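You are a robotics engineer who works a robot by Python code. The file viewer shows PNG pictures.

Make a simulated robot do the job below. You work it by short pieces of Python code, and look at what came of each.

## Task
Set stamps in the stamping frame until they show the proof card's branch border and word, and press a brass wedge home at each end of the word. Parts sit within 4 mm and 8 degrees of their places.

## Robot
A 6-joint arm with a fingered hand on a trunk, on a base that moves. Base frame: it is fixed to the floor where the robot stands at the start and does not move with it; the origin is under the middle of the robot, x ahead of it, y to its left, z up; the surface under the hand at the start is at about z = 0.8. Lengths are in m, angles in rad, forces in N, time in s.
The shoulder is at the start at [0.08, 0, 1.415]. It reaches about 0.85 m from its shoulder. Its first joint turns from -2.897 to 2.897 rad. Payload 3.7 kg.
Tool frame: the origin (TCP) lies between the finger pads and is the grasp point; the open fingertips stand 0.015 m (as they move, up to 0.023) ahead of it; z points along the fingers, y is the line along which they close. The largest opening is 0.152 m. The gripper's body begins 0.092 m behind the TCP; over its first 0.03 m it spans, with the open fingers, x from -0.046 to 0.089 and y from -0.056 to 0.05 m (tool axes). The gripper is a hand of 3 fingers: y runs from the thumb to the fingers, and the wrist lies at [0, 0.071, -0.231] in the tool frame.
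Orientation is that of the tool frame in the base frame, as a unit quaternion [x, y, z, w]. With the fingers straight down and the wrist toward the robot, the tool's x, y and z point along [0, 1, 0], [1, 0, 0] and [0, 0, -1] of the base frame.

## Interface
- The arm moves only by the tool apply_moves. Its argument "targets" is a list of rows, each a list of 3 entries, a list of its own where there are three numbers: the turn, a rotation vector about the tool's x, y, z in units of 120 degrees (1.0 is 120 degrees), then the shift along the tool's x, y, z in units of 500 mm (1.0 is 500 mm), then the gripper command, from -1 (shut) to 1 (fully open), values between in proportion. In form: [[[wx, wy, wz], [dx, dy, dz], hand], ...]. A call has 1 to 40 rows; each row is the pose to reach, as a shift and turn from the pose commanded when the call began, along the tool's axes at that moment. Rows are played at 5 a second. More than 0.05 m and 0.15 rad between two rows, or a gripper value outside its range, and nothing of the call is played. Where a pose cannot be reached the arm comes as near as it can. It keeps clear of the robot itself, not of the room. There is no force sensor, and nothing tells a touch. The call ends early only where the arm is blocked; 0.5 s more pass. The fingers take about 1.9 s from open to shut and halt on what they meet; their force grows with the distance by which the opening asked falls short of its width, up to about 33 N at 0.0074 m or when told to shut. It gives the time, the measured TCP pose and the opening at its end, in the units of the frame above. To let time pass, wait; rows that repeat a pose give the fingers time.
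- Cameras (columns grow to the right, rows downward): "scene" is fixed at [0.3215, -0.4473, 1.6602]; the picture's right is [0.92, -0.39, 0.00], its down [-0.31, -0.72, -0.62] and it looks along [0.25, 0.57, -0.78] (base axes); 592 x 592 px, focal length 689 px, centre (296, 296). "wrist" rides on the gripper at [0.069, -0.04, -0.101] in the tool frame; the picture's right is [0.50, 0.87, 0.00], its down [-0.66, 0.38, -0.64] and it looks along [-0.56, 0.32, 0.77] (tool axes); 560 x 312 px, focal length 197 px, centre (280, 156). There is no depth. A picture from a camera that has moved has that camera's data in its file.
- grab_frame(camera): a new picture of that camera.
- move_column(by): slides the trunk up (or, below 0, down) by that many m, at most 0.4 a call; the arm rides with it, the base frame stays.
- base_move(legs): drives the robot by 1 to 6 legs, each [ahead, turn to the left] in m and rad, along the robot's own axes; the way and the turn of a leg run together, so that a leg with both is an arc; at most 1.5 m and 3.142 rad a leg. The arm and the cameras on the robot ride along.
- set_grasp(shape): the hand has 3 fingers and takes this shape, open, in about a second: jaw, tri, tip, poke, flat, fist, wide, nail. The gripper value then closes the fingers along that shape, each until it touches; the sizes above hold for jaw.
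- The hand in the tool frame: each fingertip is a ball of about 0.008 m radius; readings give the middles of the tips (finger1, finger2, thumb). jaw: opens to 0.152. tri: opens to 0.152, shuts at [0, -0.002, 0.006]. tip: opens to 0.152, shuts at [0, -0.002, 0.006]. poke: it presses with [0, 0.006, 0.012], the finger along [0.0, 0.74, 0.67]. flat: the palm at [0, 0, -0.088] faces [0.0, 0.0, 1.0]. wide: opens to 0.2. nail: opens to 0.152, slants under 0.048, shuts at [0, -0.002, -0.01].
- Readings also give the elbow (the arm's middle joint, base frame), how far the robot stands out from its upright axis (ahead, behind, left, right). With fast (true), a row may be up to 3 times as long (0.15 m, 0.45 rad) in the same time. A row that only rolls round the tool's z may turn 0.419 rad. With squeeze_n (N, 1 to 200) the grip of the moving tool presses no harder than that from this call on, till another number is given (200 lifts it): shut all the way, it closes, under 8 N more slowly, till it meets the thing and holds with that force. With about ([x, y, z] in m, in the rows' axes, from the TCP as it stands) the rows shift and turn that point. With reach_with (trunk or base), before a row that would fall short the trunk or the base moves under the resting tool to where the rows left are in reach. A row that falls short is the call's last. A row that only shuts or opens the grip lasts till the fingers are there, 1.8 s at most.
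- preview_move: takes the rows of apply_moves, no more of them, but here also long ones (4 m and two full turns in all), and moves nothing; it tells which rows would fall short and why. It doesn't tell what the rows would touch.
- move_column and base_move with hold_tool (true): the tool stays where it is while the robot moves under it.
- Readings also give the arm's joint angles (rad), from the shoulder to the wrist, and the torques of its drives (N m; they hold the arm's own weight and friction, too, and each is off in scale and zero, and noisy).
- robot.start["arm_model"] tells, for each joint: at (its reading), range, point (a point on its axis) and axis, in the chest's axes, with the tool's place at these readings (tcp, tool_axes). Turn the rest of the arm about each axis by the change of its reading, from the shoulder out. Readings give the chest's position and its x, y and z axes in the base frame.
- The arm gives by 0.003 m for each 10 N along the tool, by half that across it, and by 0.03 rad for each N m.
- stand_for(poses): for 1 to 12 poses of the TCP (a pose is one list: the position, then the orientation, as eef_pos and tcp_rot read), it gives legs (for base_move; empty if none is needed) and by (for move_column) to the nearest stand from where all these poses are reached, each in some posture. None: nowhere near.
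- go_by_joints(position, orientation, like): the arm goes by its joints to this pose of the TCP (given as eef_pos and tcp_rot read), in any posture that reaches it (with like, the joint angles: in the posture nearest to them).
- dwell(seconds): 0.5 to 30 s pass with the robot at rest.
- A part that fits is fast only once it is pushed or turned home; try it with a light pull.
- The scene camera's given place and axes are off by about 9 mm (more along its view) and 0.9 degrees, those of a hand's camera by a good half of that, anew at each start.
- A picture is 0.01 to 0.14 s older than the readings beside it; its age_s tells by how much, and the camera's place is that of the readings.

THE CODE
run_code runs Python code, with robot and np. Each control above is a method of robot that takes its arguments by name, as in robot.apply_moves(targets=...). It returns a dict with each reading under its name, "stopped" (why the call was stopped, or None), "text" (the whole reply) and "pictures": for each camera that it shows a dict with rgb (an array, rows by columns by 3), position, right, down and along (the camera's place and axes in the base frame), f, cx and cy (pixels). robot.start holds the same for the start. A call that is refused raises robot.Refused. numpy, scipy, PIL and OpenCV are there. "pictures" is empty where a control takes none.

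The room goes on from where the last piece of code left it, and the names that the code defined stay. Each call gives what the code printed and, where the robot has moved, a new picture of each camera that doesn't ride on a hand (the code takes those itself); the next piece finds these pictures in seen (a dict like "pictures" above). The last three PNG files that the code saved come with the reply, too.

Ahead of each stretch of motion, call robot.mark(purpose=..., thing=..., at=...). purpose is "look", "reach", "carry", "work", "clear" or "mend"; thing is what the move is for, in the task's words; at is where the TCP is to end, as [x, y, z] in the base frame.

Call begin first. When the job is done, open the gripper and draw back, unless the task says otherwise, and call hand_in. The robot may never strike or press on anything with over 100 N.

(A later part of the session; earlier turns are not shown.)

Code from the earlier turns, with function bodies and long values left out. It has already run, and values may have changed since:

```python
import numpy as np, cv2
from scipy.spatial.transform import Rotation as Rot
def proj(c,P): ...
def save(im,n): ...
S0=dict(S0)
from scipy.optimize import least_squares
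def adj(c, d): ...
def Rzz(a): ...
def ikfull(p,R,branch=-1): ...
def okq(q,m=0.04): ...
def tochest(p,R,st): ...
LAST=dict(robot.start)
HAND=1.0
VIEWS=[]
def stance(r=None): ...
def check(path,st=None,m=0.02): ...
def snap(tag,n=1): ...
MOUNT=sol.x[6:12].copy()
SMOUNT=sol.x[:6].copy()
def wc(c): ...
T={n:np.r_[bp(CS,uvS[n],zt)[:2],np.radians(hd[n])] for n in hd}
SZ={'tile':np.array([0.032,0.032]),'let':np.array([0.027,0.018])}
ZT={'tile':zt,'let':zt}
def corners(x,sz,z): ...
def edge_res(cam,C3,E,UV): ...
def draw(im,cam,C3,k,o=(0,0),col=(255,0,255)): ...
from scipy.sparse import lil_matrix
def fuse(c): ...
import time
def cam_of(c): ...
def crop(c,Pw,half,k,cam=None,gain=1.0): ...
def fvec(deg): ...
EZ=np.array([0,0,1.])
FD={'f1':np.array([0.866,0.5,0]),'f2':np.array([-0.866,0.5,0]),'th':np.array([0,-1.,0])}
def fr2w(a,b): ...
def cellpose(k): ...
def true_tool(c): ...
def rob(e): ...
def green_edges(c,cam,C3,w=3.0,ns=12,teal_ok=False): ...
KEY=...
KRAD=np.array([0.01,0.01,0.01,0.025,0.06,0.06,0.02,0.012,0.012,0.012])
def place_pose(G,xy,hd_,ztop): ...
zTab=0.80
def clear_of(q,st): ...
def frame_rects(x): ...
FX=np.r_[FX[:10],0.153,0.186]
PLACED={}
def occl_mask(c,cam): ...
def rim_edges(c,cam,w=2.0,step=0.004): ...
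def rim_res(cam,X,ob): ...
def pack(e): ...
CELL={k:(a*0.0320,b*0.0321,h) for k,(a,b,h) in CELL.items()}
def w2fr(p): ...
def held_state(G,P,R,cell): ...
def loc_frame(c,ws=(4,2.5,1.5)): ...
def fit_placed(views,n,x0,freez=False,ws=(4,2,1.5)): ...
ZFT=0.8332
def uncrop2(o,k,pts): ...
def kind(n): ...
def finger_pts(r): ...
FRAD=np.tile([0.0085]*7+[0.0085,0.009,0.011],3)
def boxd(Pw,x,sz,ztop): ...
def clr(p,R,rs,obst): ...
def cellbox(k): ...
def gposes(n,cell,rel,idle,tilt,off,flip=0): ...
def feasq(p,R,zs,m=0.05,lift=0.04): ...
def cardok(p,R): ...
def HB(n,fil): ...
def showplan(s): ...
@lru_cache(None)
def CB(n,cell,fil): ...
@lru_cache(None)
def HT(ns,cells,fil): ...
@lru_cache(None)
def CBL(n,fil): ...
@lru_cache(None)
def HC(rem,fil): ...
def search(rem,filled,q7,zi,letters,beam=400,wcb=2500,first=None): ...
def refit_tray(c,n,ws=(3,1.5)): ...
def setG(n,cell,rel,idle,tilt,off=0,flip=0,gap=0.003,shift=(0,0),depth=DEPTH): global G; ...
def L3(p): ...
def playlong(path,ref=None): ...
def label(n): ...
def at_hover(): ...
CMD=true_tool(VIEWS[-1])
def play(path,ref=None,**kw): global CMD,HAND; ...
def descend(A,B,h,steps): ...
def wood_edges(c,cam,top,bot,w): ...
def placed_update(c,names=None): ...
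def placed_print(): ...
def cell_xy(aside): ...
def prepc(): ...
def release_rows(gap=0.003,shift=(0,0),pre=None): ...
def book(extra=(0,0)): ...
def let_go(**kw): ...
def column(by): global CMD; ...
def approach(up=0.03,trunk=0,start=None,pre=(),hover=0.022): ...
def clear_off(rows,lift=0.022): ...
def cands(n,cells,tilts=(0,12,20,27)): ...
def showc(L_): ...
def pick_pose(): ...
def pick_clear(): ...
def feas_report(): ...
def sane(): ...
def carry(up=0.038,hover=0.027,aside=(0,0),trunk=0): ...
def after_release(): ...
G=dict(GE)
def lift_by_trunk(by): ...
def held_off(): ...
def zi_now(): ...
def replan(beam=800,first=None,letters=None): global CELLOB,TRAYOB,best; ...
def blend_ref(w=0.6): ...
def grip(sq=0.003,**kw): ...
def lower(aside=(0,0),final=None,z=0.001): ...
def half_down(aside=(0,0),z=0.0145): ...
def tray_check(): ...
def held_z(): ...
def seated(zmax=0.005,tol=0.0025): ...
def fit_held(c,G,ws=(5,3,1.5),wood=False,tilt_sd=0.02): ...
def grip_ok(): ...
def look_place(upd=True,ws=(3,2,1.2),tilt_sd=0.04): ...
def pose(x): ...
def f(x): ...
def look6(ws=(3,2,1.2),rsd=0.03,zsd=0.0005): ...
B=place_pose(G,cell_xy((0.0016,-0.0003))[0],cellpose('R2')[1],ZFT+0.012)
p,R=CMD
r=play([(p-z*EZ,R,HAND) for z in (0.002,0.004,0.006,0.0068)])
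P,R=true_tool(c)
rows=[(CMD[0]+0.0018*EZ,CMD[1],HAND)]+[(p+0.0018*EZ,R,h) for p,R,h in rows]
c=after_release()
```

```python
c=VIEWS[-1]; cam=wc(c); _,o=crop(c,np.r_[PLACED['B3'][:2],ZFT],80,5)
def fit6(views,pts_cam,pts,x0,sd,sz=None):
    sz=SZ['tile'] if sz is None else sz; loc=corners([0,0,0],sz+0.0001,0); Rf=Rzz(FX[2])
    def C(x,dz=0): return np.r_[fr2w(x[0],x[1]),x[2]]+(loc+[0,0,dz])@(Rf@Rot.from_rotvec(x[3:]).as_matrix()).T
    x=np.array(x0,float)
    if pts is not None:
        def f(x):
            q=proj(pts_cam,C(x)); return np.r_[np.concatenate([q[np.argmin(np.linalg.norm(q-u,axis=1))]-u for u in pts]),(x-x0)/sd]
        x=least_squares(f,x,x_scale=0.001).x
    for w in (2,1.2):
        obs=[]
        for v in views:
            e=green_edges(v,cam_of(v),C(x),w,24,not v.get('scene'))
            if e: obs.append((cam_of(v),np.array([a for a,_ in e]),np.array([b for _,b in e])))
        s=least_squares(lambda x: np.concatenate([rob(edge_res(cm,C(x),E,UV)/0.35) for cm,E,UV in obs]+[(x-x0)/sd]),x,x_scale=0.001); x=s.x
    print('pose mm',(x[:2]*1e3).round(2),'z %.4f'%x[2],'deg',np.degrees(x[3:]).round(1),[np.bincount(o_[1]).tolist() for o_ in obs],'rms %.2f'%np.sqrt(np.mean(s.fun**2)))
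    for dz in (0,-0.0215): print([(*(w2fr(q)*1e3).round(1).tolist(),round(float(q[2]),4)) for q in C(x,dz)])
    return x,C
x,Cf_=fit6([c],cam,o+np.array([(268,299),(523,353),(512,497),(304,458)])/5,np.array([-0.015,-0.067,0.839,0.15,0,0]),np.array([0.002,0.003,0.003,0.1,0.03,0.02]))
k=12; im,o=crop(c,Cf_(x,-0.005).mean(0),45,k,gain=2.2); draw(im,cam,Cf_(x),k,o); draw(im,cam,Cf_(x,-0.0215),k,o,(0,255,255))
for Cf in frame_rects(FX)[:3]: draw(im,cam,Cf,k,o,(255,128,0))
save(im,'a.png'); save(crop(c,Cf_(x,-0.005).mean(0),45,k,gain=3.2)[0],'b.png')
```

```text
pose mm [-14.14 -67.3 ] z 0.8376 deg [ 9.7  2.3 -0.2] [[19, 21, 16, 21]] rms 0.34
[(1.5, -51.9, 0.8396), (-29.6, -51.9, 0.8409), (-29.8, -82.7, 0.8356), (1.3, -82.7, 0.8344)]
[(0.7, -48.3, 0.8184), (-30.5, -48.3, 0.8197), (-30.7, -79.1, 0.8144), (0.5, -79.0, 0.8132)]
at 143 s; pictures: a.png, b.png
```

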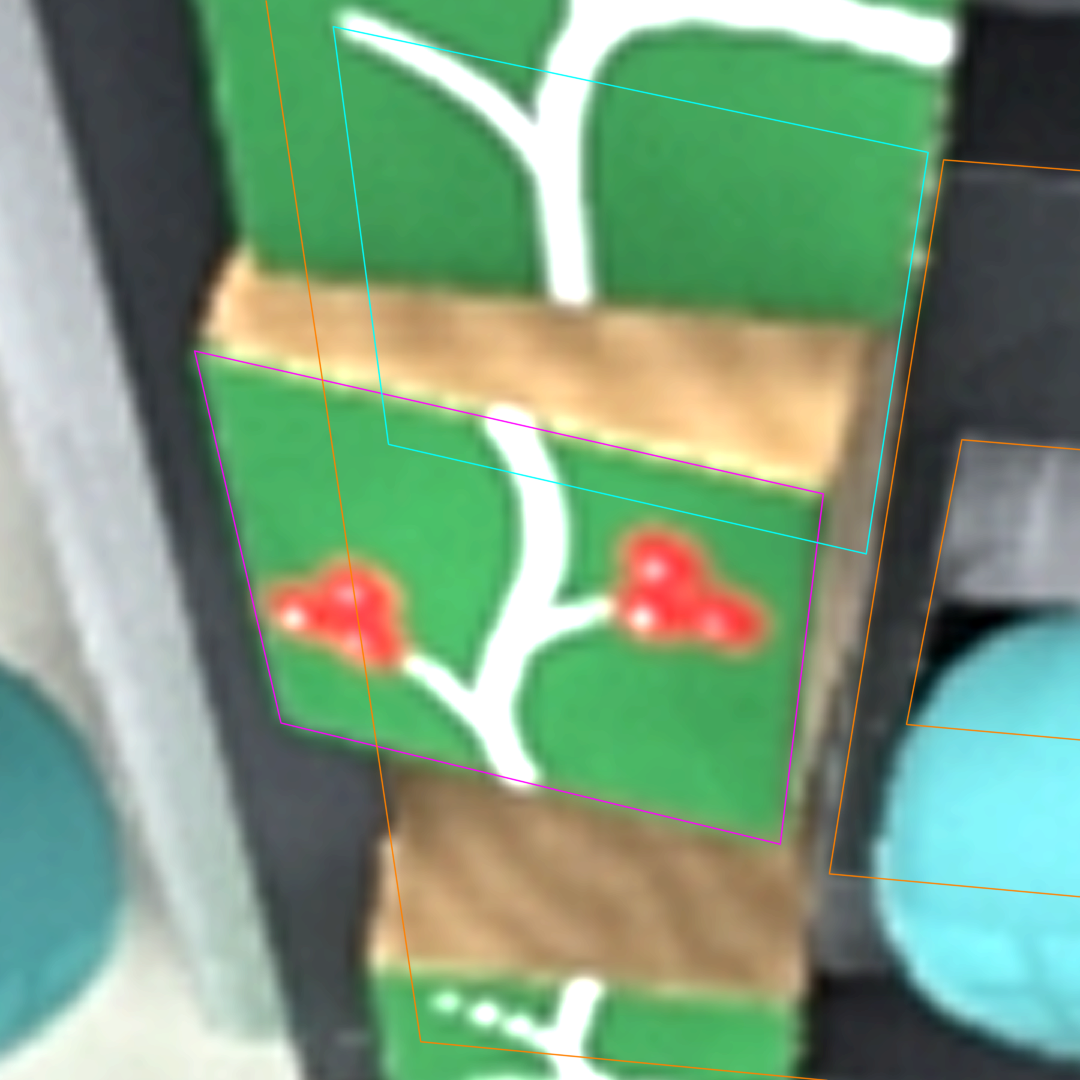

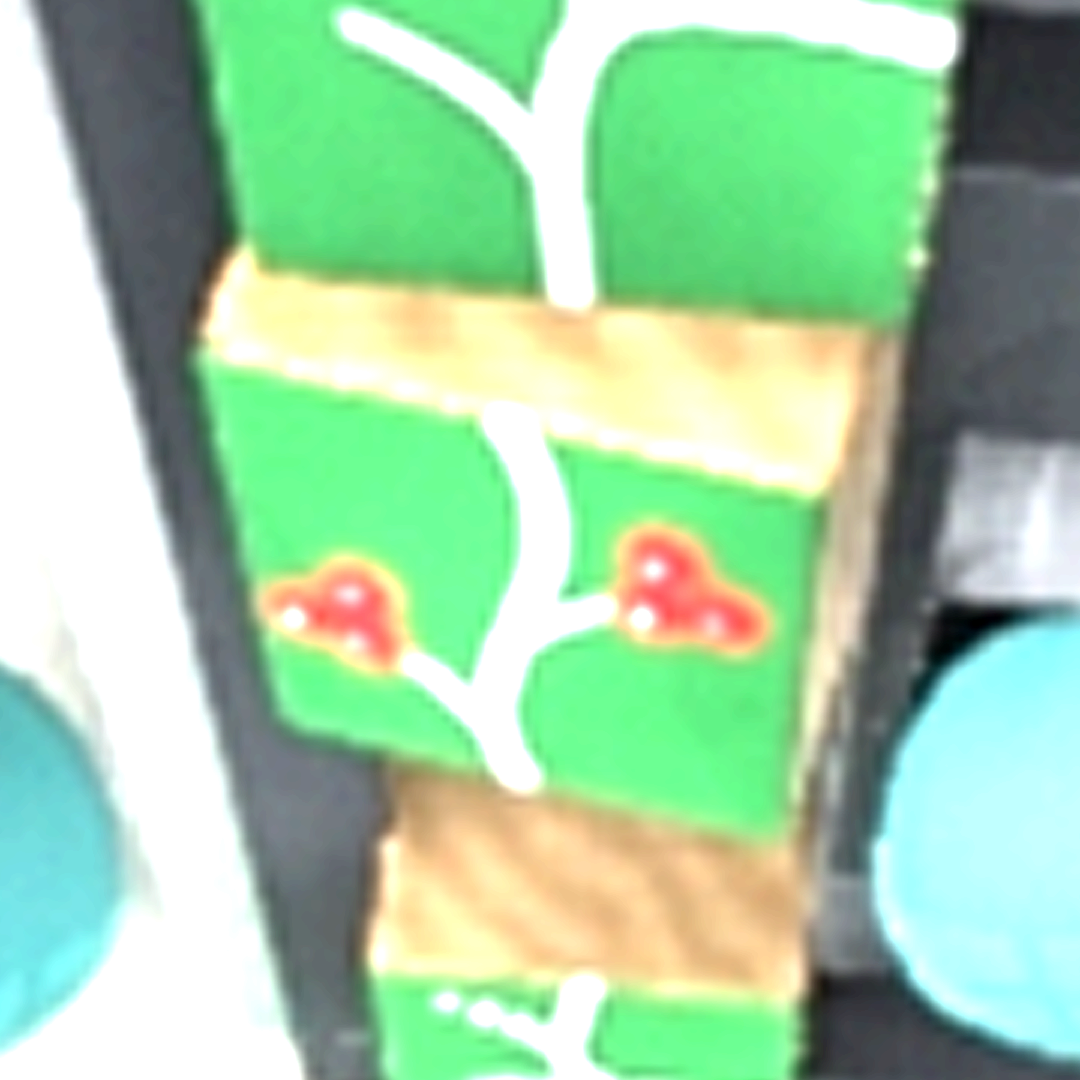

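```python
def tip_pose(R,tip,a,b,z): return np.r_[fr2w(a,b),z]-R@np.asarray(tip)
P,R=true_tool(VIEWS[-1]); tip=FD['f1']*0.031+[0,0,0.006]
way=[(-0.0145,-0.048,0.8555),(-0.0145,-0.058,0.8535),(-0.0145,-0.059,0.851),(-0.0145,-0.0585,0.848),(-0.0145,-0.057,0.845),(-0.0145,-0.0558,0.8425),(-0.0145,-0.0555,0.8412),(-0.017,-0.0555,0.8412),(-0.0172,-0.0555,0.845),(-0.017,-0.052,0.853),(-0.016,-0.048,0.86)]
path=[(tip_pose(R,tip,*w),R,HAND) for w in way]; print(check(path)[0],w2fr(P+R@tip),(P+R@tip)[2])
ob={n:(x,SZ[kind(n)]+0.0004,ZFT) for n,x in PLACED.items() if n!='B3'}; print(clr(path[7][0],R,(0.031,),ob))
robot.mark(purpose='mend',thing='berry stamp',at=L3(path[6][0]))
r=play(path,ref=(P,R)); PLACED['B3']=np.r_[cellpose('R2')[0],FX[2]]; c=after_release()
x,Cf_=fit6([c],None,None,np.r_[w2fr(PLACED['B3']),ZFT,0,0,0],np.array([0.002,0.002,0.002,0.05,0.03,0.02]))
```

```text
[] [-0.01701543 -0.03896997] 0.8523765174618269
{'N': 0.05540916174459381, 'O': 0.040271162890932764, 'C2': 0.024332148542716772, 'E': 0.02661008645061899, 'C4': 0.006008856908910454}
t 146.1 stopped None lag mm [ 0.2  1.2 -0.2] [ 0.001  0.002 -0.002] w 0.0458 q [1.0, 0.677, 0.0, 1.571, -0.311, -1.599, -1.991] chest z 1.1948
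frame loc n 110 250 rms 0.27 d [-0.0009 -0.0005  0.0001  0.0001 -0.0013 -0.0005]
B3 at frame mm [-16.07 -63.78] turn 0.68 z 0.8332 edges [[17, 1, 16, 16]] rms 0.60
placed: N(0.1,1.2,0.3) O(0.0,1.5,0.0) C2(-1.2,0.1,0.4) E(0.4,1.4,-0.0) C4(0.3,0.1,0.1) B3(-0.1,0.2,0.7)
pose mm [-16.73 -63.77] z 0.8338 deg [-0.7  0.5  0.4] [[23, 1, 19, 22]] rms 0.43
[(-1.2, -48.1, 0.8335), (-32.4, -48.3, 0.8338), (-32.2, -79.5, 0.8342), (-1.0, -79.3, 0.8339)]
[(-1.4, -48.4, 0.812), (-32.6, -48.6, 0.8123), (-32.4, -79.7, 0.8127), (-1.2, -79.5, 0.8124)]
at 146 s; pictures: scene, b.png
```

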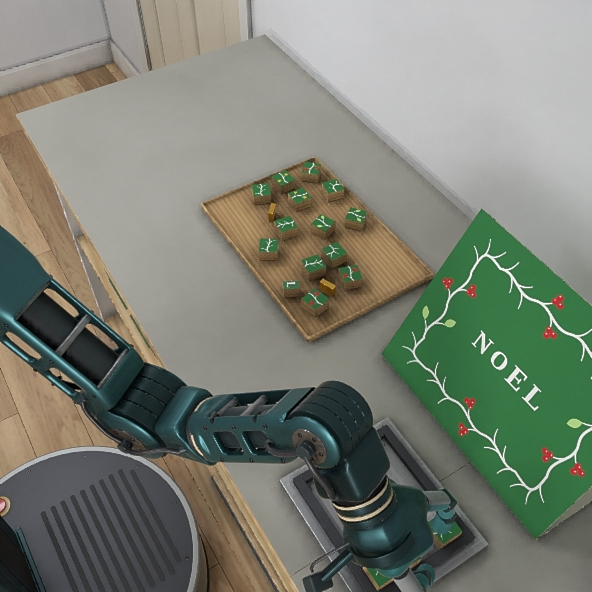

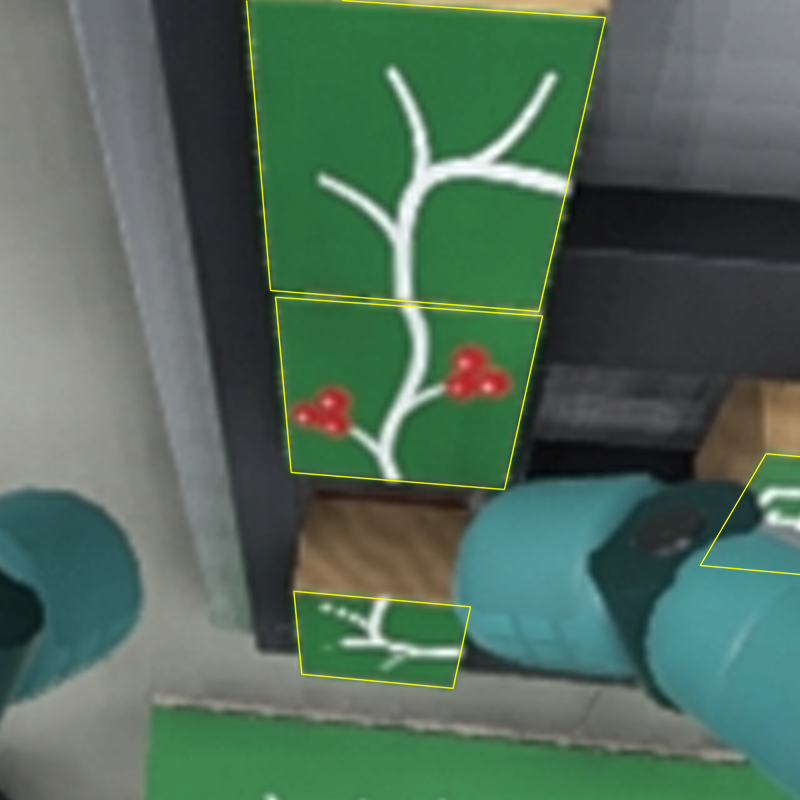

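```python
from scipy.sparse import coo_matrix
def rim_side(cam,ob):
    C=np.array(frame_rects(FX)); K,E,UV=ob; A=C[K,E]; B=C[K,(E+1)%4]; nn=np.cross(B-A,EZ); nn/=np.linalg.norm(nn,axis=1)[:,None]
    sg=np.sign((nn*((A+B)/2-C[0].mean(0))).sum(1))*np.where((K==0)|(K==2),-1,1); nn*=sg[:,None]
    return ((cam['position']-A)*nn).sum(1)>0, np.where((K==0)|(K==2),-1.,1.)
def bundle2(views):
    global MOUNT,SMOUNT,FX
    ns=[n for n in T if n!='E']; obs=[]; rims=[]
    for i,c in enumerate(views):
        cam=cam_of(c); c.setdefault('d',np.zeros(6)); near=np.linalg.norm(cam['position'][:2]-FX[:2])<0.2
        if not near:
            for n in ns:
                if n in c.get('gone',()): continue
                e=green_edges(c,cam,corners(T[n],SZ[kind(n)],ZT[kind(n)]),1.5,8)
                if len(e)>=5: obs.append((i,n,np.array([a for a,_ in e]),np.array([b for _,b in e])))
        if near or i<3 or c.get('scene'):
            e=rim_edges(c,cam,1.5,0.005)
            if len(e)>10: ob=pack(e); rims.append((i,ob,*rim_side(cam,ob)))
    x0=np.r_[MOUNT,SMOUNT,SZ['tile'][0],SZ['let'],ZT['tile'],ZT['let'],0,0,0,0,FX,np.concatenate([T[n] for n in ns]),np.concatenate([c['d'] for c in views])]
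    oF=21; o1=oF+12; o2=o1+3*len(ns)
    def f(x,sp=False):
        sz={'tile':x[[12,12]],'let':x[13:15]}; z={'tile':x[15],'let':x[16]}
        cams=[adj(c,x[6:12]) if c.get('scene') else adj(c,x[:6]+x[o2+6*i:o2+6*i+6]) for i,c in enumerate(views)]
        for cm in cams:
            if not cm.get('scene'): cm['f']=cm['f']*(1+x[20])
        C={n:corners(x[o1+3*k:o1+3*k+3],sz[kind(n)],z[kind(n)]) for k,n in enumerate(ns)}; r=[]; dep=[]
        for i,n,E,UV in obs:
            r.append(rob((edge_res(cams[i],C[n],E,UV)-x[17]*1e3)/0.4)); k=ns.index(n)
            dep.append(list(range(18))+[20]+list(range(o1+3*k,o1+3*k+3))+list(range(o2+6*i,o2+6*i+6)))
        for i,ob,side,sg in rims:
            r.append(rob((rim_res(cams[i],x[oF:o1],ob)-1e3*sg*np.where(side,x[18],x[19]))/0.4)); dep.append(list(range(12))+list(range(18,o1))+list(range(o2+6*i,o2+6*i+6)))
        r.append(np.r_[x[:3]/0.006,x[3:6]/0.009,x[6:9]/0.009,x[9:12]/0.016,x[17:20]/0.0005,x[20]/0.0005]); dep.append(list(range(21)))
        for i in range(len(views)): r.append(x[o2+6*i:o2+6*i+6]/np.repeat([0.0004,0.0015],3)); dep.append(list(range(o2+6*i,o2+6*i+6)))
        if sp:
            S=lil_matrix((sum(map(len,r)),len(x)),dtype=int); a=0
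            for r_,d_ in zip(r,dep): S[a:a+len(r_),d_]=1; a+=len(r_)
            return S
        return np.concatenate(r)
    from scipy.optimize._numdiff import approx_derivative,group_columns
    S=f(x0,True).tocsr(); grp=group_columns(S); x=x0.copy()
    for it in range(6):
        r=f(x); J=approx_derivative(f,x,method='2-point',abs_step=1e-7,sparsity=(S,grp),f0=r); A=(J.T@J).toarray()
        x=x-np.linalg.solve(A+1e-6*np.eye(len(x)),J.T@r)
    sd=np.sqrt(np.diag(np.linalg.inv(A))); r=f(x)
    print('n',len(r),'rms %.3f'%np.sqrt(np.mean(r**2)),'\nmount',x[:6].round(4),'was',MOUNT.round(4),'sd',sd[:6].round(4),'\nsz',x[12:15].round(4),'z',x[15:17].round(4),'bias px',(x[17:20]*1e3).round(2),'f',x[20].round(4),'\nframe',x[oF:o1].round(5),'was',FX.round(5),'\nd rms',np.sqrt((x[o2:].reshape(-1,6)**2).mean(0)).round(4))
    return x,ns,o1,o2
t0=time.time(); VV=VIEWS+[S0]; xb,ns_,o1_,o2_=bundle2(VV); print(time.time()-t0,len(VV))
```

```text
n 8597 rms 0.367 
mount [ 0.0042  0.0016  0.0064 -0.0009  0.0063  0.0045] was [ 0.0044  0.0019  0.0053 -0.0004  0.0048  0.0058] sd [0.0001 0.0002 0.0002 0.0003 0.0004 0.0004] 
sz [0.031  0.0257 0.0164] z [0.8289 0.8287] bias px [ 0.03  0.15 -0.07] f -0.0001 
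frame [ 0.54602 -0.16212  0.14547  0.82139  0.12817  0.16066  0.06337  0.09506
  0.02692  0.0881   0.15148  0.18342] was [ 0.5458  -0.16249  0.14284  0.82166  0.12777  0.1608   0.06368  0.09524
  0.02635  0.08824  0.15196  0.18389] 
d rms [0.0003 0.0003 0.0004 0.0007 0.0005 0.0006]
12.230829238891602 48
at 146 s; pictures: none, as the robot has not moved
```

```python
import inspect
oldF={n:(w2fr(x),x[2]-FX[2]) for n,x in PLACED.items()}
OLD=dict(MOUNT=MOUNT.copy(),SMOUNT=SMOUNT.copy(),FX=FX.copy(),T={k:v.copy() for k,v in T.items()},ZT=dict(ZT),SZ=dict(SZ),ZFT=ZFT)
MOUNT=xb[:6].copy(); SMOUNT=xb[6:12].copy(); SZ['tile']=xb[[12,12]].copy(); SZ['let']=xb[13:15].copy()
dzt=xb[15]-ZT['tile']; ZT['tile']=xb[15]; ZT['let']=xb[16]; ZT['wed']=ZT['wed']+dzt
FX=xb[21:33].copy()
for k,n in enumerate(ns_):
    d_=xb[o1_+3*k:o1_+3*k+3]-T[n]; print(n,(d_[:2]*1e3).round(2),np.degrees(d_[2]).round(2),end=' | ')
    T[n]=xb[o1_+3*k:o1_+3*k+3].copy()
for i,c in enumerate(VV): c['d']=xb[o2_+6*i:o2_+6*i+6].copy()
for n,(ab,th) in oldF.items(): PLACED[n]=np.r_[fr2w(*ab),FX[2]+th]
print()
c=fuse(snap('now',3)); P,R=loc_frame(c)
print([v.get('tag') for v in VIEWS])
for n in PLACED:
    vs=[v for v in VIEWS if n in v.get('placed',{})]
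    x=fit_placed(vs[-8:],n,PLACED[n],freez=True,ws=(2,1.5))
placed_print()
im=c['rgb']; save(cv2.resize(im,None,fx=2.5,fy=2.5,interpolation=cv2.INTER_CUBIC),'a.png')
sc=robot.grab_frame(camera='scene')['pictures']['scene']; save(cv2.resize(sc['rgb'],None,fx=2,fy=2,interpolation=cv2.INTER_CUBIC),'b.png')
```

```text
B1 [-1.15 -0.39] -0.07 | C1 [-1.01 -0.22] -0.06 | F1 [-0.86  0.11] 0.07 | C2 [-0.74  0.47] -0.23 | S1 [-0.95 -0.41] 0.2 | S2 [-0.86 -0.28] -0.05 | F2 [-0.76  0.02] 0.14 | C3 [-0.5   0.21] 0.28 | B2 [-0.38  0.25] 0.09 | P1 [-0.85 -0.56] 0.57 | P2 [-0.54 -0.27] -0.1 | B3 [-0.46 -0.13] 0.14 | P3 [-0.36  0.04] 0.33 | B4 [-0.12  0.19] 0.06 | C4 [-0.47 -0.57] 0.03 | O [-0.58 -0.39] 0.29 | P4 [-0.45 -0.22] 0.12 | N [-0.2  -0.25] 0.0 | L [-0.2   0.02] 0.14 | 
frame loc n 110 251 rms 0.26 d [-0.0005 -0.0003 -0.0001  0.0002 -0.0006  0.0001]
['start', 'A', 'B', 'C', 'N hover', 'N hover2', 'N grip', 'N lifted', 'N over frame', 'N at slot', 'N in slot', 'N set', 'O hover', 'O grip', 'O grip2', 'O lifted', 'O place', 'O place', 'O set', 'E hover', 'E hover', 'C2 hover', 'C2 grip', 'C2 place', 'C2 place', 'C2 set', 'E hover', 'E grip', 'E lifted', 'E place', 'E place', 'E place', 'E set', 'C4 hover', 'C4 grip', 'C4 place', 'C4 place', 'C4 set', 'B3 hover', 'B3 grip', 'B3 place', 'B3 place', 'B3 place6', 'B3 place6', 'B3 place6', 'B3 set', 'B3 set', 'now']
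N at frame mm [-0.3  26.56] turn 0.81 z 0.8332 edges [[5, 14, 2, 10], [6, 15, 0, 0], [7, 16, 0, 0], [6, 16, 0, 0]] rms 0.40
O at frame mm [-0.03 10.32] turn 0.82 z 0.8329 edges [[0, 14, 0, 0], [0, 16, 1, 0], [0, 16, 1, 0], [0, 16, 1, 0]] rms 0.35
C2 at frame mm [ 46.57 -64.35] turn 0.58 z 0.8330 edges [[2, 8, 3, 20], [5, 9, 4, 0], [3, 15, 9, 0], [6, 15, 8, 0], [5, 15, 5, 0], [8, 17, 10, 20], [3, 13, 11, 20], [3, 13, 11, 20]] rms 0.55
E at frame mm [ 1.46 -6.63] turn -0.19 z 0.8319 edges [[0, 14, 1, 0], [0, 5, 0, 0], [0, 15, 3, 0], [0, 15, 3, 0]] rms 0.28
C4 at frame mm [-47.98 -64.38] turn -0.02 z 0.8330 edges [[18, 20, 20, 18], [17, 20, 20, 18], [18, 20, 20, 17], [18, 20, 20, 17], [16, 20, 20, 17], [18, 20, 20, 18], [18, 8, 20, 0], [18, 7, 20, 0]] rms 0.65
B3 at frame mm [-17.39 -63.6 ] turn 0.61 z 0.8340 edges [[18, 1, 16, 16], [18, 1, 16, 16]] rms 0.48
placed: N(0.1,1.2,0.3) O(0.0,1.5,0.0) C2(-1.2,0.1,0.4) E(0.4,1.4,-0.0) C4(0.3,0.1,0.1) B3(-0.1,0.2,0.7)
at 146 s; pictures: a.png, b.png
```

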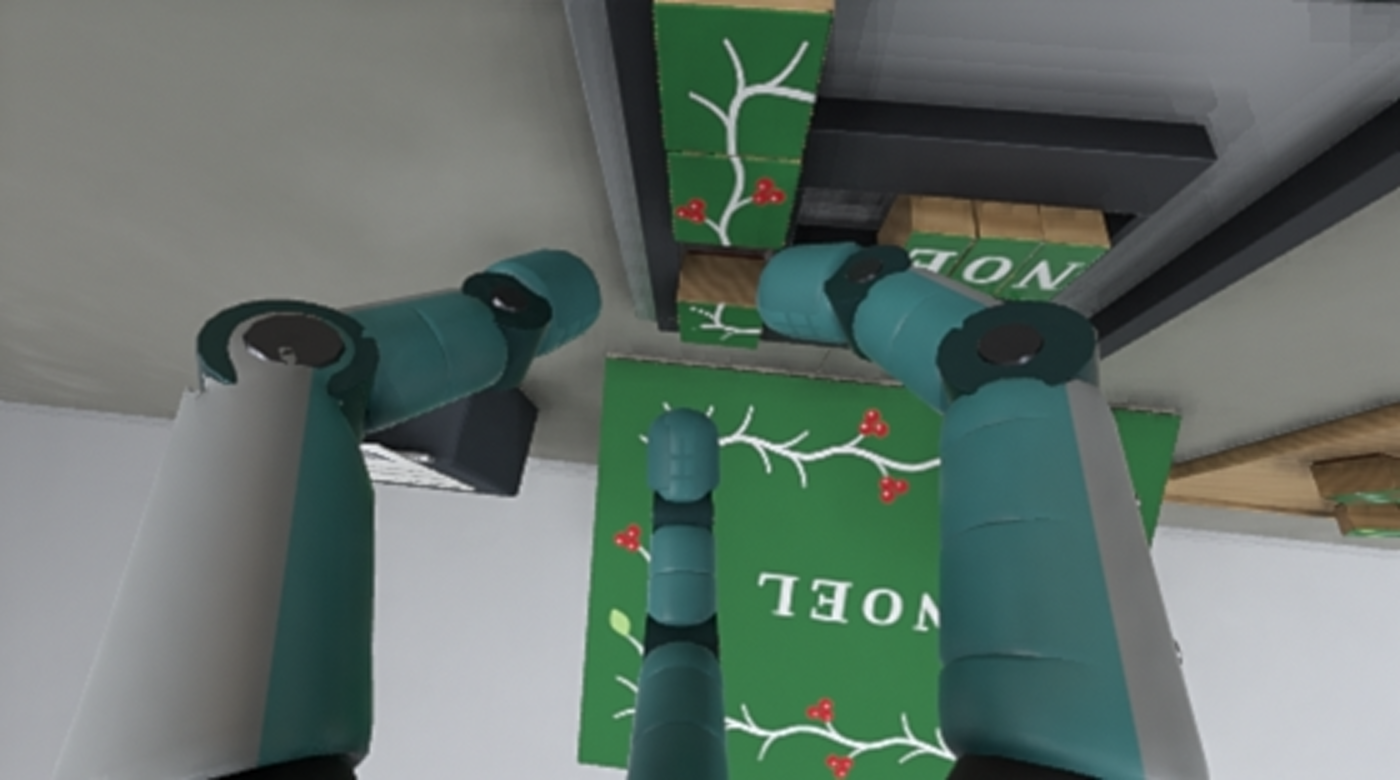

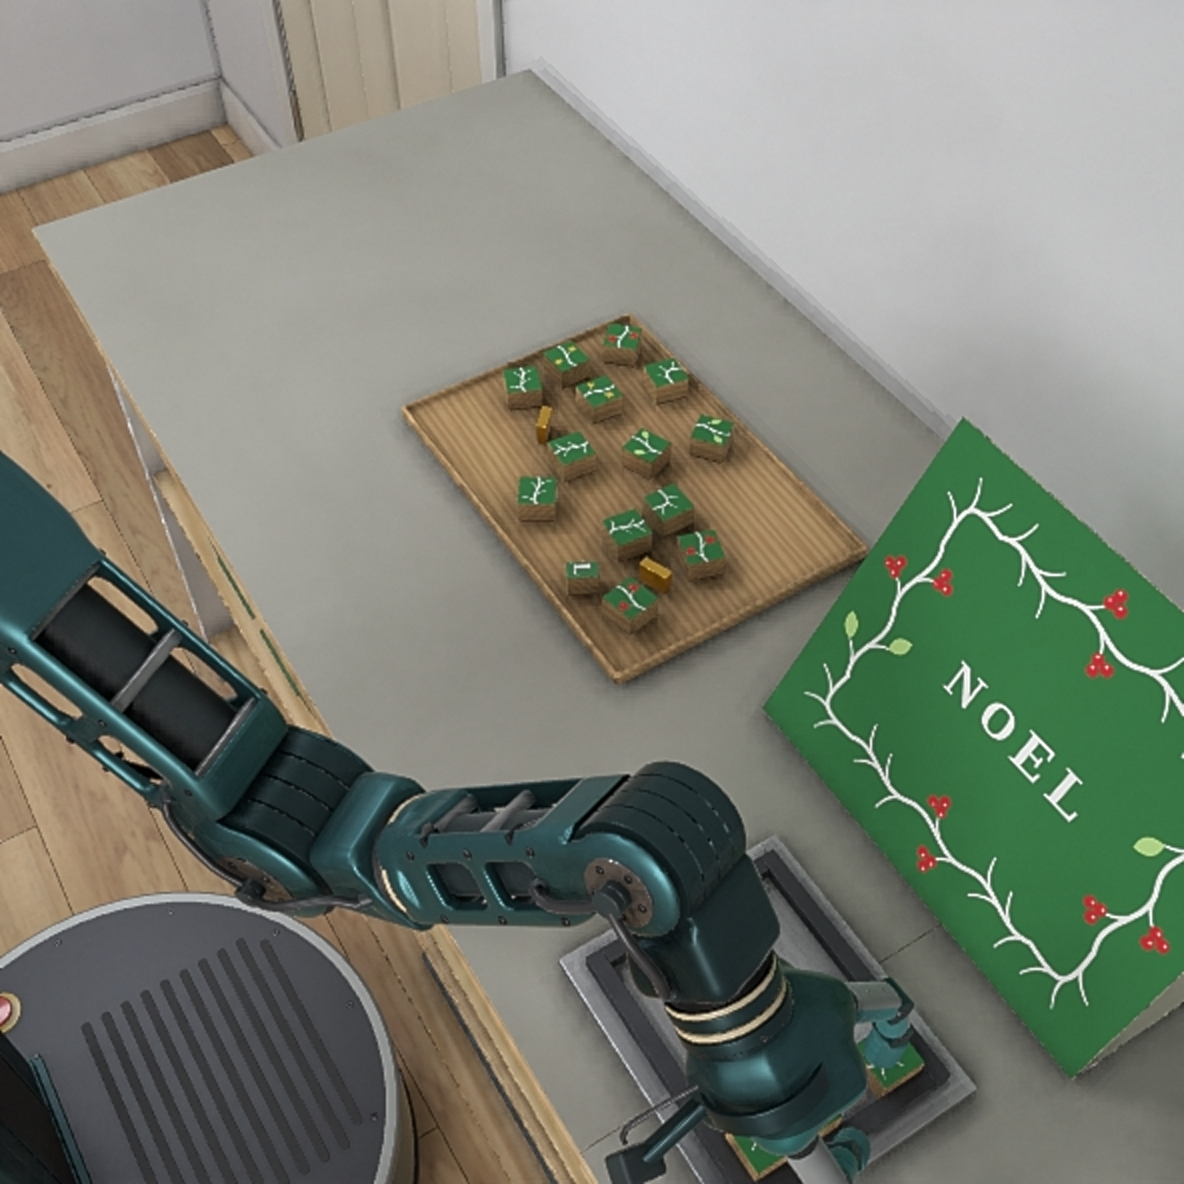

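```python
ZFT=0.8331
P,R=true_tool(VIEWS[-1]); tips=np.array(LAST['fingertips']); print(tips, LAST['grip_width'])
for nm,t_ in zip(('f1','f2','th'),tips):
    w=P+R@t_; print(nm,(w2fr(w)*1e3).round(1),w[2].round(4))
print('P-CMD',((P-CMD[0])*1e3).round(1))
print(G)
print(FRAD)
```

```text
[[ 0.0267  0.0148  0.0063]
 [-0.0262  0.0147  0.0059]
 [ 0.     -0.0309  0.0058]] 0.0458
f1 [-17.1 -47.2] 0.8601
f2 [ 23.1 -71.4] 0.8846
th [-17.4 -99.8] 0.8668
P-CMD [-0.3  0.3 -0.6]
{'n': 'B3', 'cell': 'R2', 'rel': 180, 'idle': 'f2', 'tilt': 27, 'off': 0, 'gap': 0.003, 'shift': array([0., 0., 0.]), 'depth': 0.005, 'H': (array([ 0.00721062, -0.0051697 ,  0.00033463]), array([[ 0.76514461, -0.45036354, -0.46013739],
       [-0.44892426, -0.88545543,  0.1201486 ],
       [-0.4615417 ,  0.11463578, -0.87968057]])), 'pv': array([ 0.00672635, -0.00565284,  0.00061841]), 'H0': (array([ 0.00672635, -0.00565284,  0.00061841]), array([[ 0.77161649, -0.4246756 , -0.47355952],
       [-0.43494736, -0.89549846,  0.09435728],
       [-0.46414306,  0.13316584, -0.87569291]])), 'pts': [array([243.10449752, 126.85672811]), array([243.54376055, 128.12674996]), array([243.99099975, 129.39436272]), array([244.33652276, 130.69269754]), array([244.58708764, 132.01971324]), array([247.91106801, 142.23731256]), array([253.5448029 , 143.92797725]), array([255.19174861, 144.02744449]), array([256.83747059, 143.95887606]), array([258.48552158, 144.210114  ]), array([260.13456321, 144.59738058]), array([261.78243444, 144.82393491]), array([263.42998035, 145.00581778]), array([270.00838839, 144.11639769]), array([271.6640238 , 145.40908123]), array([294.88643504, 141.4121831 ]), array([295.20040897, 140.05960332]), array([295.65993508, 138.72981434]), array([295.97075686, 137.37674099]), array([296.23046638, 136.01566439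]), array([296.54669097, 134.66343702]), array([296.60121768, 133.27023256]), array([296.79851954, 131.89938407]), array([296.94886378, 130.52118287]), array([297.10923598, 129.14455187]), array([297.57352302, 127.81550837]), array([297.91580909, 126.46736175]), array([261.22740547, 119.34630784]), array([259.14423145, 119.20141565]), array([257.06096256, 119.04207985]), array([254.97607691, 118.63660962]), array([252.89240318, 118.41564264]), array([250.80893776, 118.2263869 ]), array([248.72536423, 118.02067365]), array([246.64063387, 117.63884445])]}
[0.0085 0.0085 0.0085 0.0085 0.0085 0.0085 0.0085 0.0085 0.009  0.011
 0.0085 0.0085 0.0085 0.0085 0.0085 0.0085 0.0085 0.0085 0.009  0.011
 0.0085 0.0085 0.0085 0.0085 0.0085 0.0085 0.0085 0.0085 0.009  0.011 ]
at 146 s; pictures: none, as the robot has not moved
```

```python
P,R=true_tool(VIEWS[-1]); tip=tips[0]
ob={n:(x,SZ[kind(n)]+0.0004,ZFT) for n,x in PLACED.items()}
way=[(-0.004,-0.056,0.856),(0.011,-0.063,0.848),(0.016,-0.064,0.838),(0.0175,-0.064,0.8305),(0.021,-0.064,0.8305),(0.0235,-0.064,0.8305),(0.0235,-0.064,0.8305),(0.019,-0.064,0.834),(0.017,-0.063,0.848),(0.017,-0.062,0.858)]
st=stance()
for a,b,z in way:
    p=tip_pose(R,tip,a,b,z); q=ikfull(*tochest(p,R,st))
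    print((a,b,z),{k:round(v*1e3,1) for k,v in clr(p,R,(0.0307,),ob).items() if v<0.006},okq(q,0.04),np.round(clear_of(q,st)[:3],3))
replan(400,first=['F2'])
```

```text
(-0.004, -0.056, 0.856) {} True [0.116 0.83  0.958]
(0.011, -0.063, 0.848) {} True [0.099 0.822 0.966]
(0.016, -0.064, 0.838) {'B3': 4.6} True [0.09  0.812 0.965]
(0.0175, -0.064, 0.8305) {'C2': 4.9, 'B3': -1.1} True [0.084 0.804 0.964]
(0.021, -0.064, 0.8305) {'C2': 1.4, 'B3': 1.2} True [0.081 0.804 0.965]
(0.0235, -0.064, 0.8305) {'C2': -1.1, 'B3': 3.2} True [0.079 0.804 0.966]
(0.0235, -0.064, 0.8305) {'C2': -1.1, 'B3': 3.2} True [0.079 0.804 0.966]
(0.019, -0.064, 0.834) {'C2': 3.4, 'B3': 2.7} True [0.085 0.808 0.965]
(0.017, -0.063, 0.848) {} True [0.094 0.822 0.968]
(0.017, -0.062, 0.858) {} True [0.099 0.832 0.971]
cost 174.0
F2 -> R1  flip   0 rel 180 idle th tilt 27 off  0  q7 -1.7 -> 1.9 trunk 1.20 1.20  clear 4.0 2.6
L  -> cL  flip   0 rel 270 idle f1 tilt 27 off  0  q7 2.9 -> 1.7 trunk 1.20 1.20  clear 4.0 2.6
P1 -> T1  flip   0 rel   0 idle th tilt  0 off -7  q7 2.3 -> -2.3 trunk 1.20 1.20  clear 4.0 1.9
B1 -> T2  flip   0 rel   0 idle f1 tilt  0 off -7  q7 -2.5 -> 1.8 trunk 1.20 1.20  clear 3.2 -2.7
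B4 -> D2  flip   0 rel 270 idle th tilt 27 off  0  q7 2.5 -> 2.0 trunk 1.26 1.26  clear 4.0 3.0
P3 -> T3  flip   0 rel 180 idle f2 tilt 12 off -7  q7 2.2 -> 2.8 trunk 1.26 1.26  clear 3.5 -3.8
C3 -> BL  flip   0 rel 180 idle th tilt 20 off  0  q7 1.5 -> -2.2 trunk 1.26 1.26  clear 4.0 3.0
C1 -> TL  flip   0 rel 270 idle th tilt 20 off  0  q7 -2.5 -> -2.1 trunk 1.26 1.26  clear 4.0 2.2
P4 -> D3  flip   0 rel   0 idle f2 tilt 20 off  0  q7 -1.9 -> 2.7 trunk 1.26 1.26  clear 4.0 -0.8
B2 -> L1  flip   0 rel 180 idle f1 tilt 12 off -4  q7 2.8 -> -2.9 trunk 1.26 1.26  clear 4.0 0.5
F1 -> L2  flip   0 rel   0 idle th tilt 27 off -7  q7 -1.8 -> 2.0 trunk 1.26 1.26  clear 4.0 2.9
P2 -> D1  flip   0 rel   0 idle f2 tilt 20 off  0  q7 2.4 -> 2.8 trunk 1.26 1.26  clear 3.7 -1.2
W1 -> wL  flip   0 rel 270 idle f1 tilt 12 off  0  q7 2.0 -> 1.8 trunk 1.26 1.26  clear 4.0 -4.0
W2 -> wR  flip 180 rel  90 idle f2 tilt 12 off  0  q7 1.6 -> 2.7 trunk 1.32 1.32  clear 4.0 -4.0
at 146 s; pictures: none, as the robot has not moved
```

```python
p=tip_pose(R,tip,0.021,-0.064,0.8312); K=p+KEY@R.T
for k_,kr,kk in zip(K,KRAD,KEY): print(kk,kr,(w2fr(k_)*1e3).round(0),round(k_[2]-kr,3))
print(zTab)
```

```text
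[0.03  0.017 0.006] 0.01 [ 19. -61.] 0.82
[-0.03   0.017  0.006] 0.01 [ 65. -88.] 0.848
[ 0.    -0.034  0.006] 0.01 [  19. -119.] 0.827
[ 0.075 -0.043 -0.11 ] 0.025 [-96. -81.] 0.879
[ 0.    0.   -0.11] 0.06 [-19. -77.] 0.884
[ 0.     0.071 -0.231] 0.06 [-43.  -2.] 1.0
[0.    0.    0.025] 0.02 [ 43. -91.] 0.805
[ 0.055  0.032 -0.04 ] 0.012 [-14. -31.] 0.849
[-0.055  0.032 -0.04 ] 0.012 [ 70. -81.] 0.899
[ 0.    -0.064 -0.04 ] 0.012 [ -15. -141.] 0.862
0.8
at 146 s; pictures: none, as the robot has not moved
```

```python
way=[(-0.011,-0.051,0.859),(0.002,-0.059,0.854),(0.013,-0.0635,0.845),(0.0175,-0.064,0.836),(0.0198,-0.064,0.8312),(0.0222,-0.064,0.831),(0.024,-0.064,0.831)]
path=[(tip_pose(R,tip,*w),R,HAND) for w in way]
robot.mark(purpose='work',thing='corner stamp, push it home in the top right corner',at=L3(path[-1][0]))
r=play(path,ref=(P,R)); print(r['joint torques'],r['fingertips'])
c=fuse(snap('C2 pushed',2)); P2,R2=loc_frame(c)
w=P2+R2@np.array(r['fingertips'][0]); print('tip',(w2fr(w)*1e3).round(1),w[2])
x=fit_placed([c],'C2',PLACED['C2'],ws=(3,2,1.5)); x2=fit_placed([c],'B3',PLACED['B3'],ws=(3,2,1.5))
k=7; cam=wc(c); im,o=crop(c,np.r_[fr2w(0.02,-0.064),ZFT],70,k,gain=1.4)
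for m,y in PLACED.items(): draw(im,cam,corners(y,SZ[kind(m)],ZFT),k,o,(255,255,0))
for Cf in frame_rects(FX)[:3]: draw(im,cam,Cf,k,o,(255,128,0))
save(im,'a.png')
```

```text
t 148.3 stopped None lag mm [-0.   1.5 -0.6] [ 0.001  0.001 -0.002] w 0.0457 q [0.951, 0.744, 0.0, 1.312, -0.344, -1.431, -1.892] chest z 1.1949
[-2.14, 16.24, -0.53, 4.81, 0.18, 0.81, 0.07] [[0.0267, 0.0148, 0.0063], [-0.0262, 0.0147, 0.0059], [0.0, -0.0309, 0.0058]]
frame loc n 87 202 rms 0.41 d [-0.0008 -0.0002 -0.001   0.0003 -0.0008 -0.0001]
tip [ 23.6 -63.9] 0.8310199862414436
C2 at frame mm [ 47.88 -64.1 ] turn -0.23 z 0.8331 edges [[5, 4, 13, 20]] rms 0.49
B3 at frame mm [-16.44 -63.66] turn 0.34 z 0.8331 edges [[20, 7, 18, 8]] rms 0.57
at 148 s; pictures: scene, a.png
```

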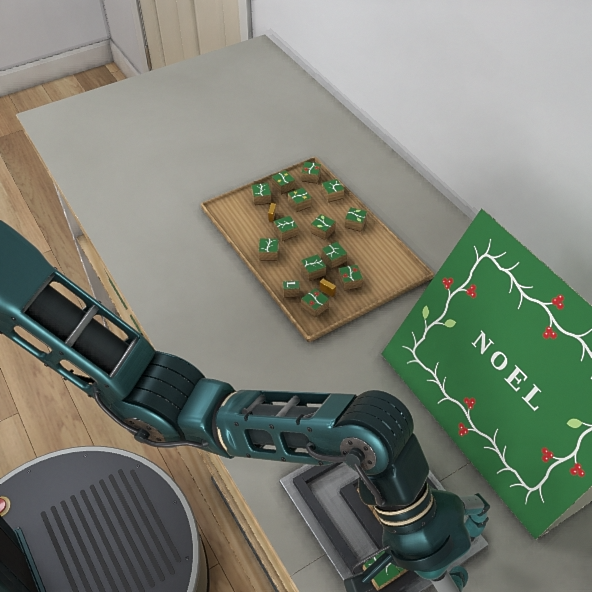

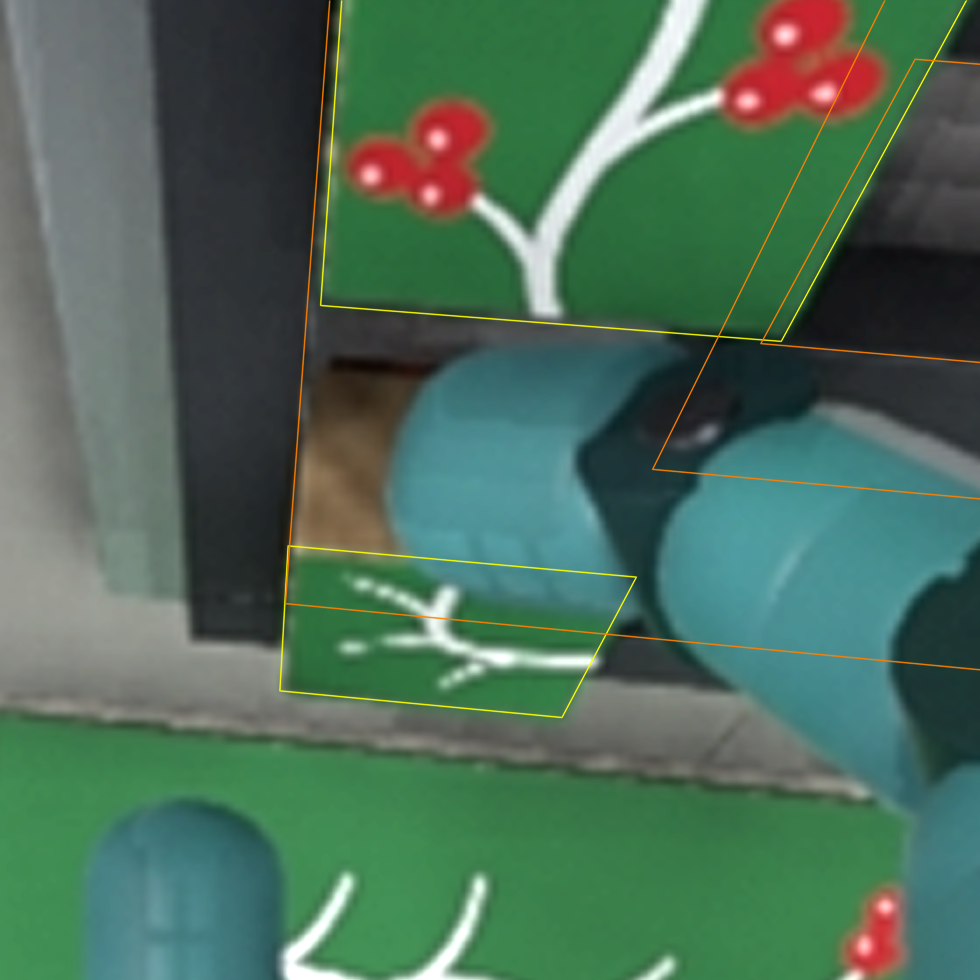

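```python
PLACED['C2']=x[:3]; PLACED['B3']=x2[:3]; CELL['R1']=(0.0157,-0.0639,180)
tray_check(); setG('F2','R1',180,'th',27,depth=0.0038); feas_report()
th_=np.degrees(FX[2])
pre=[(CMD[0]-0.002*fvec(th_)+0.002*EZ,CMD[1],HAND),(CMD[0]-0.003*fvec(th_)+0.011*EZ,CMD[1],HAND)]
c=approach(up=0.025,pre=pre); print(sane(),pick_clear())
```

```text
not fully seen in place: {'L': 2}
pick 0 ([-0.38, 0.83, 0.0, 0.96, -1.18, -1.67, -1.76], True, [0.207, 0.794, 0.989])
pick 0.04 ([-0.38, 0.85, 0.0, 1.06, -1.19, -1.71, -1.88], True, [0.206, 0.834, 0.996])
place 0 ([1.19, 0.71, 0.0, 1.22, 1.04, -1.36, 2.06], True, [0.086, 0.8, 0.958])
place 0.04 ([1.19, 0.74, 0.0, 1.3, 1.03, -1.43, 2.17], True, [0.106, 0.84, 0.968])
tray {} frame {'E': 3.6}
plan rows 17 card 0.043 low(mid) 0.832 elbow 0.932 bad [] qend [-0.38  0.84  0.    1.02 -1.19 -1.69 -1.83]
t 153.2 stopped None lag mm [1.1 0.1 1.5] [-0.002 -0.001  0.008] w 0.0458 q [-0.372, 0.836, 0.0, 1.025, -1.185, -1.696, -1.829] chest z 1.1948
localize n 291 rms 0.37 d [-0.0001 -0.0008  0.0001  0.0005  0.0003  0.0003]
F2 refit mm [-0.01 -0.04] deg 0.02 edges [14  1 17 17] rms 0.33
hover offset mm [ 0.8 -0.7 23.3] rot [ 0.004  -0.0019 -0.0065]
True {}
at 153 s; pictures: scene, a.png
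```

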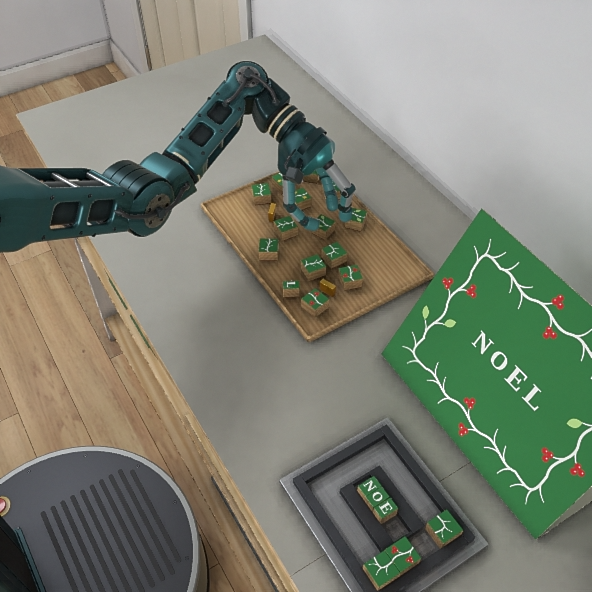

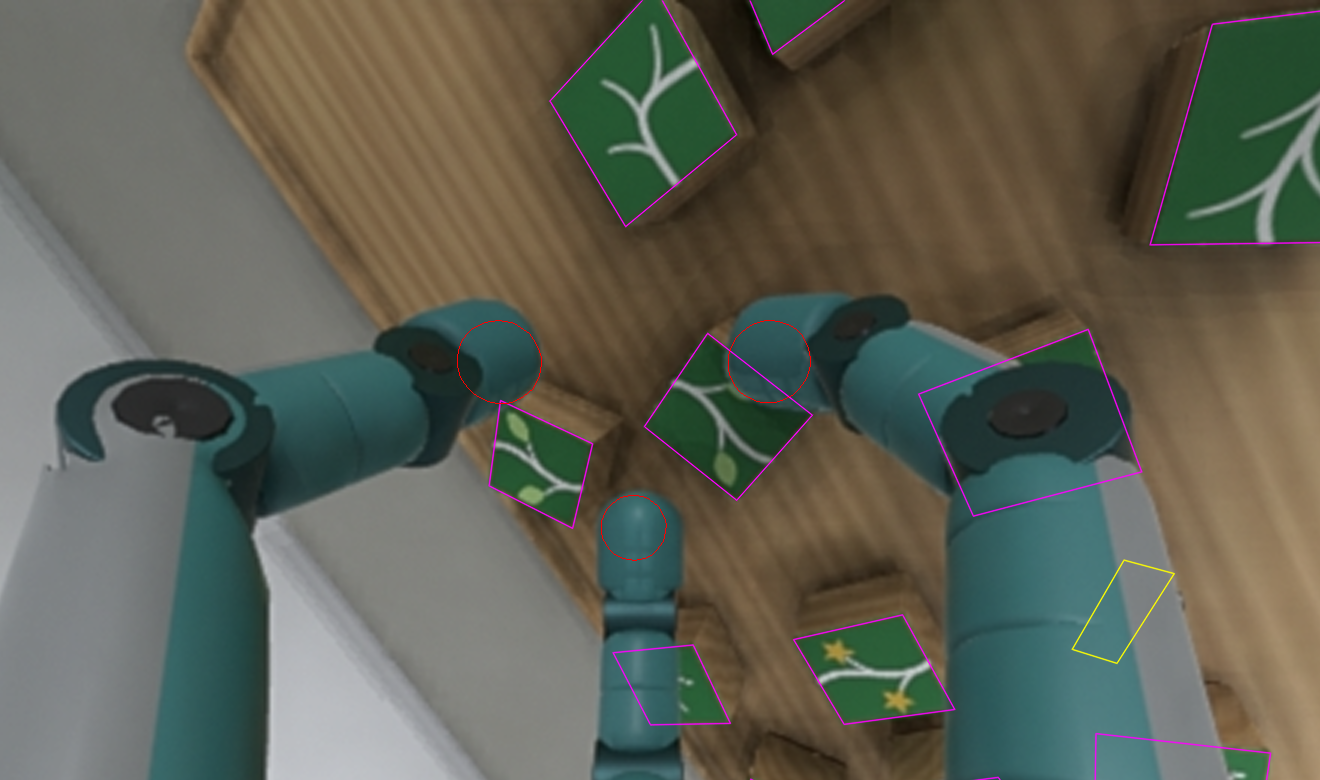

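```python
c=grip(squeeze_n=14)
ok=grip_ok(); print(ok)
if ok: c=carry(hover=0.027)
```

```text
t 155.6 stopped None lag mm [0.8 0.6 1.1] [-0.004 -0.003  0.002] w 0.0353 q [-0.375, 0.82, 0.0, 0.972, -1.178, -1.667, -1.766] chest z 1.1949
localize n 216 rms 0.38 d [ 0.0004 -0.0002  0.0001 -0.0004 -0.0013  0.0004]
grip err mm [-0.1  1.6  0.6] [ 0.0038 -0.0021  0.002 ] tips [[0.024, 0.0147, 0.0064], [-0.023, 0.0128, 0.0075], [0.0002, -0.0255, 0.006]]
held: edges [15 21 20 21] 0 shift mm [-0.74 -0.52 -0.05] turn deg [ 0.24 -0.1  -0.95] rms 0.28
True
plan rows 45 card 0.042 low(mid) 0.832 elbow 0.905 bad [] qend [ 1.19  0.74  0.    1.25  1.05 -1.42  2.12]
plan rows 39 card 0.041 low(mid) 0.832 elbow 0.905 bad [] qend [ 1.19  0.74  0.    1.25  1.05 -1.42  2.12]
t 164.1 stopped None lag mm [ 1.  -1.7 -0.9] [-0.     0.001  0.003] w 0.0353 q [1.194, 0.749, 0.0, 1.236, 1.045, -1.417, 2.112] chest z 1.1948
frame loc n 93 149 rms 0.30 d [-0.     -0.0001 -0.0003 -0.0002  0.      0.0002]
held: edges [11 11 20 11] 1 shift mm [-0.1  -0.33 -0.09] turn deg [ 0.37 -1.39  0.97] rms 0.43
stamp vs cell: top mm [ 1.09 -1.41] foot mm [ 0.59 -1.54] ztop 0.8597 turn 0.82 lean 1.42
placed: N(0.0,1.2,0.3) O(0.0,1.5,0.0) C2(0.1,0.7,-0.1) E(0.4,1.4,-0.0) C4(0.3,0.1,0.1) B3(-0.5,0.4,0.2)
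at 164 s; pictures: scene, b.png, a.png
```

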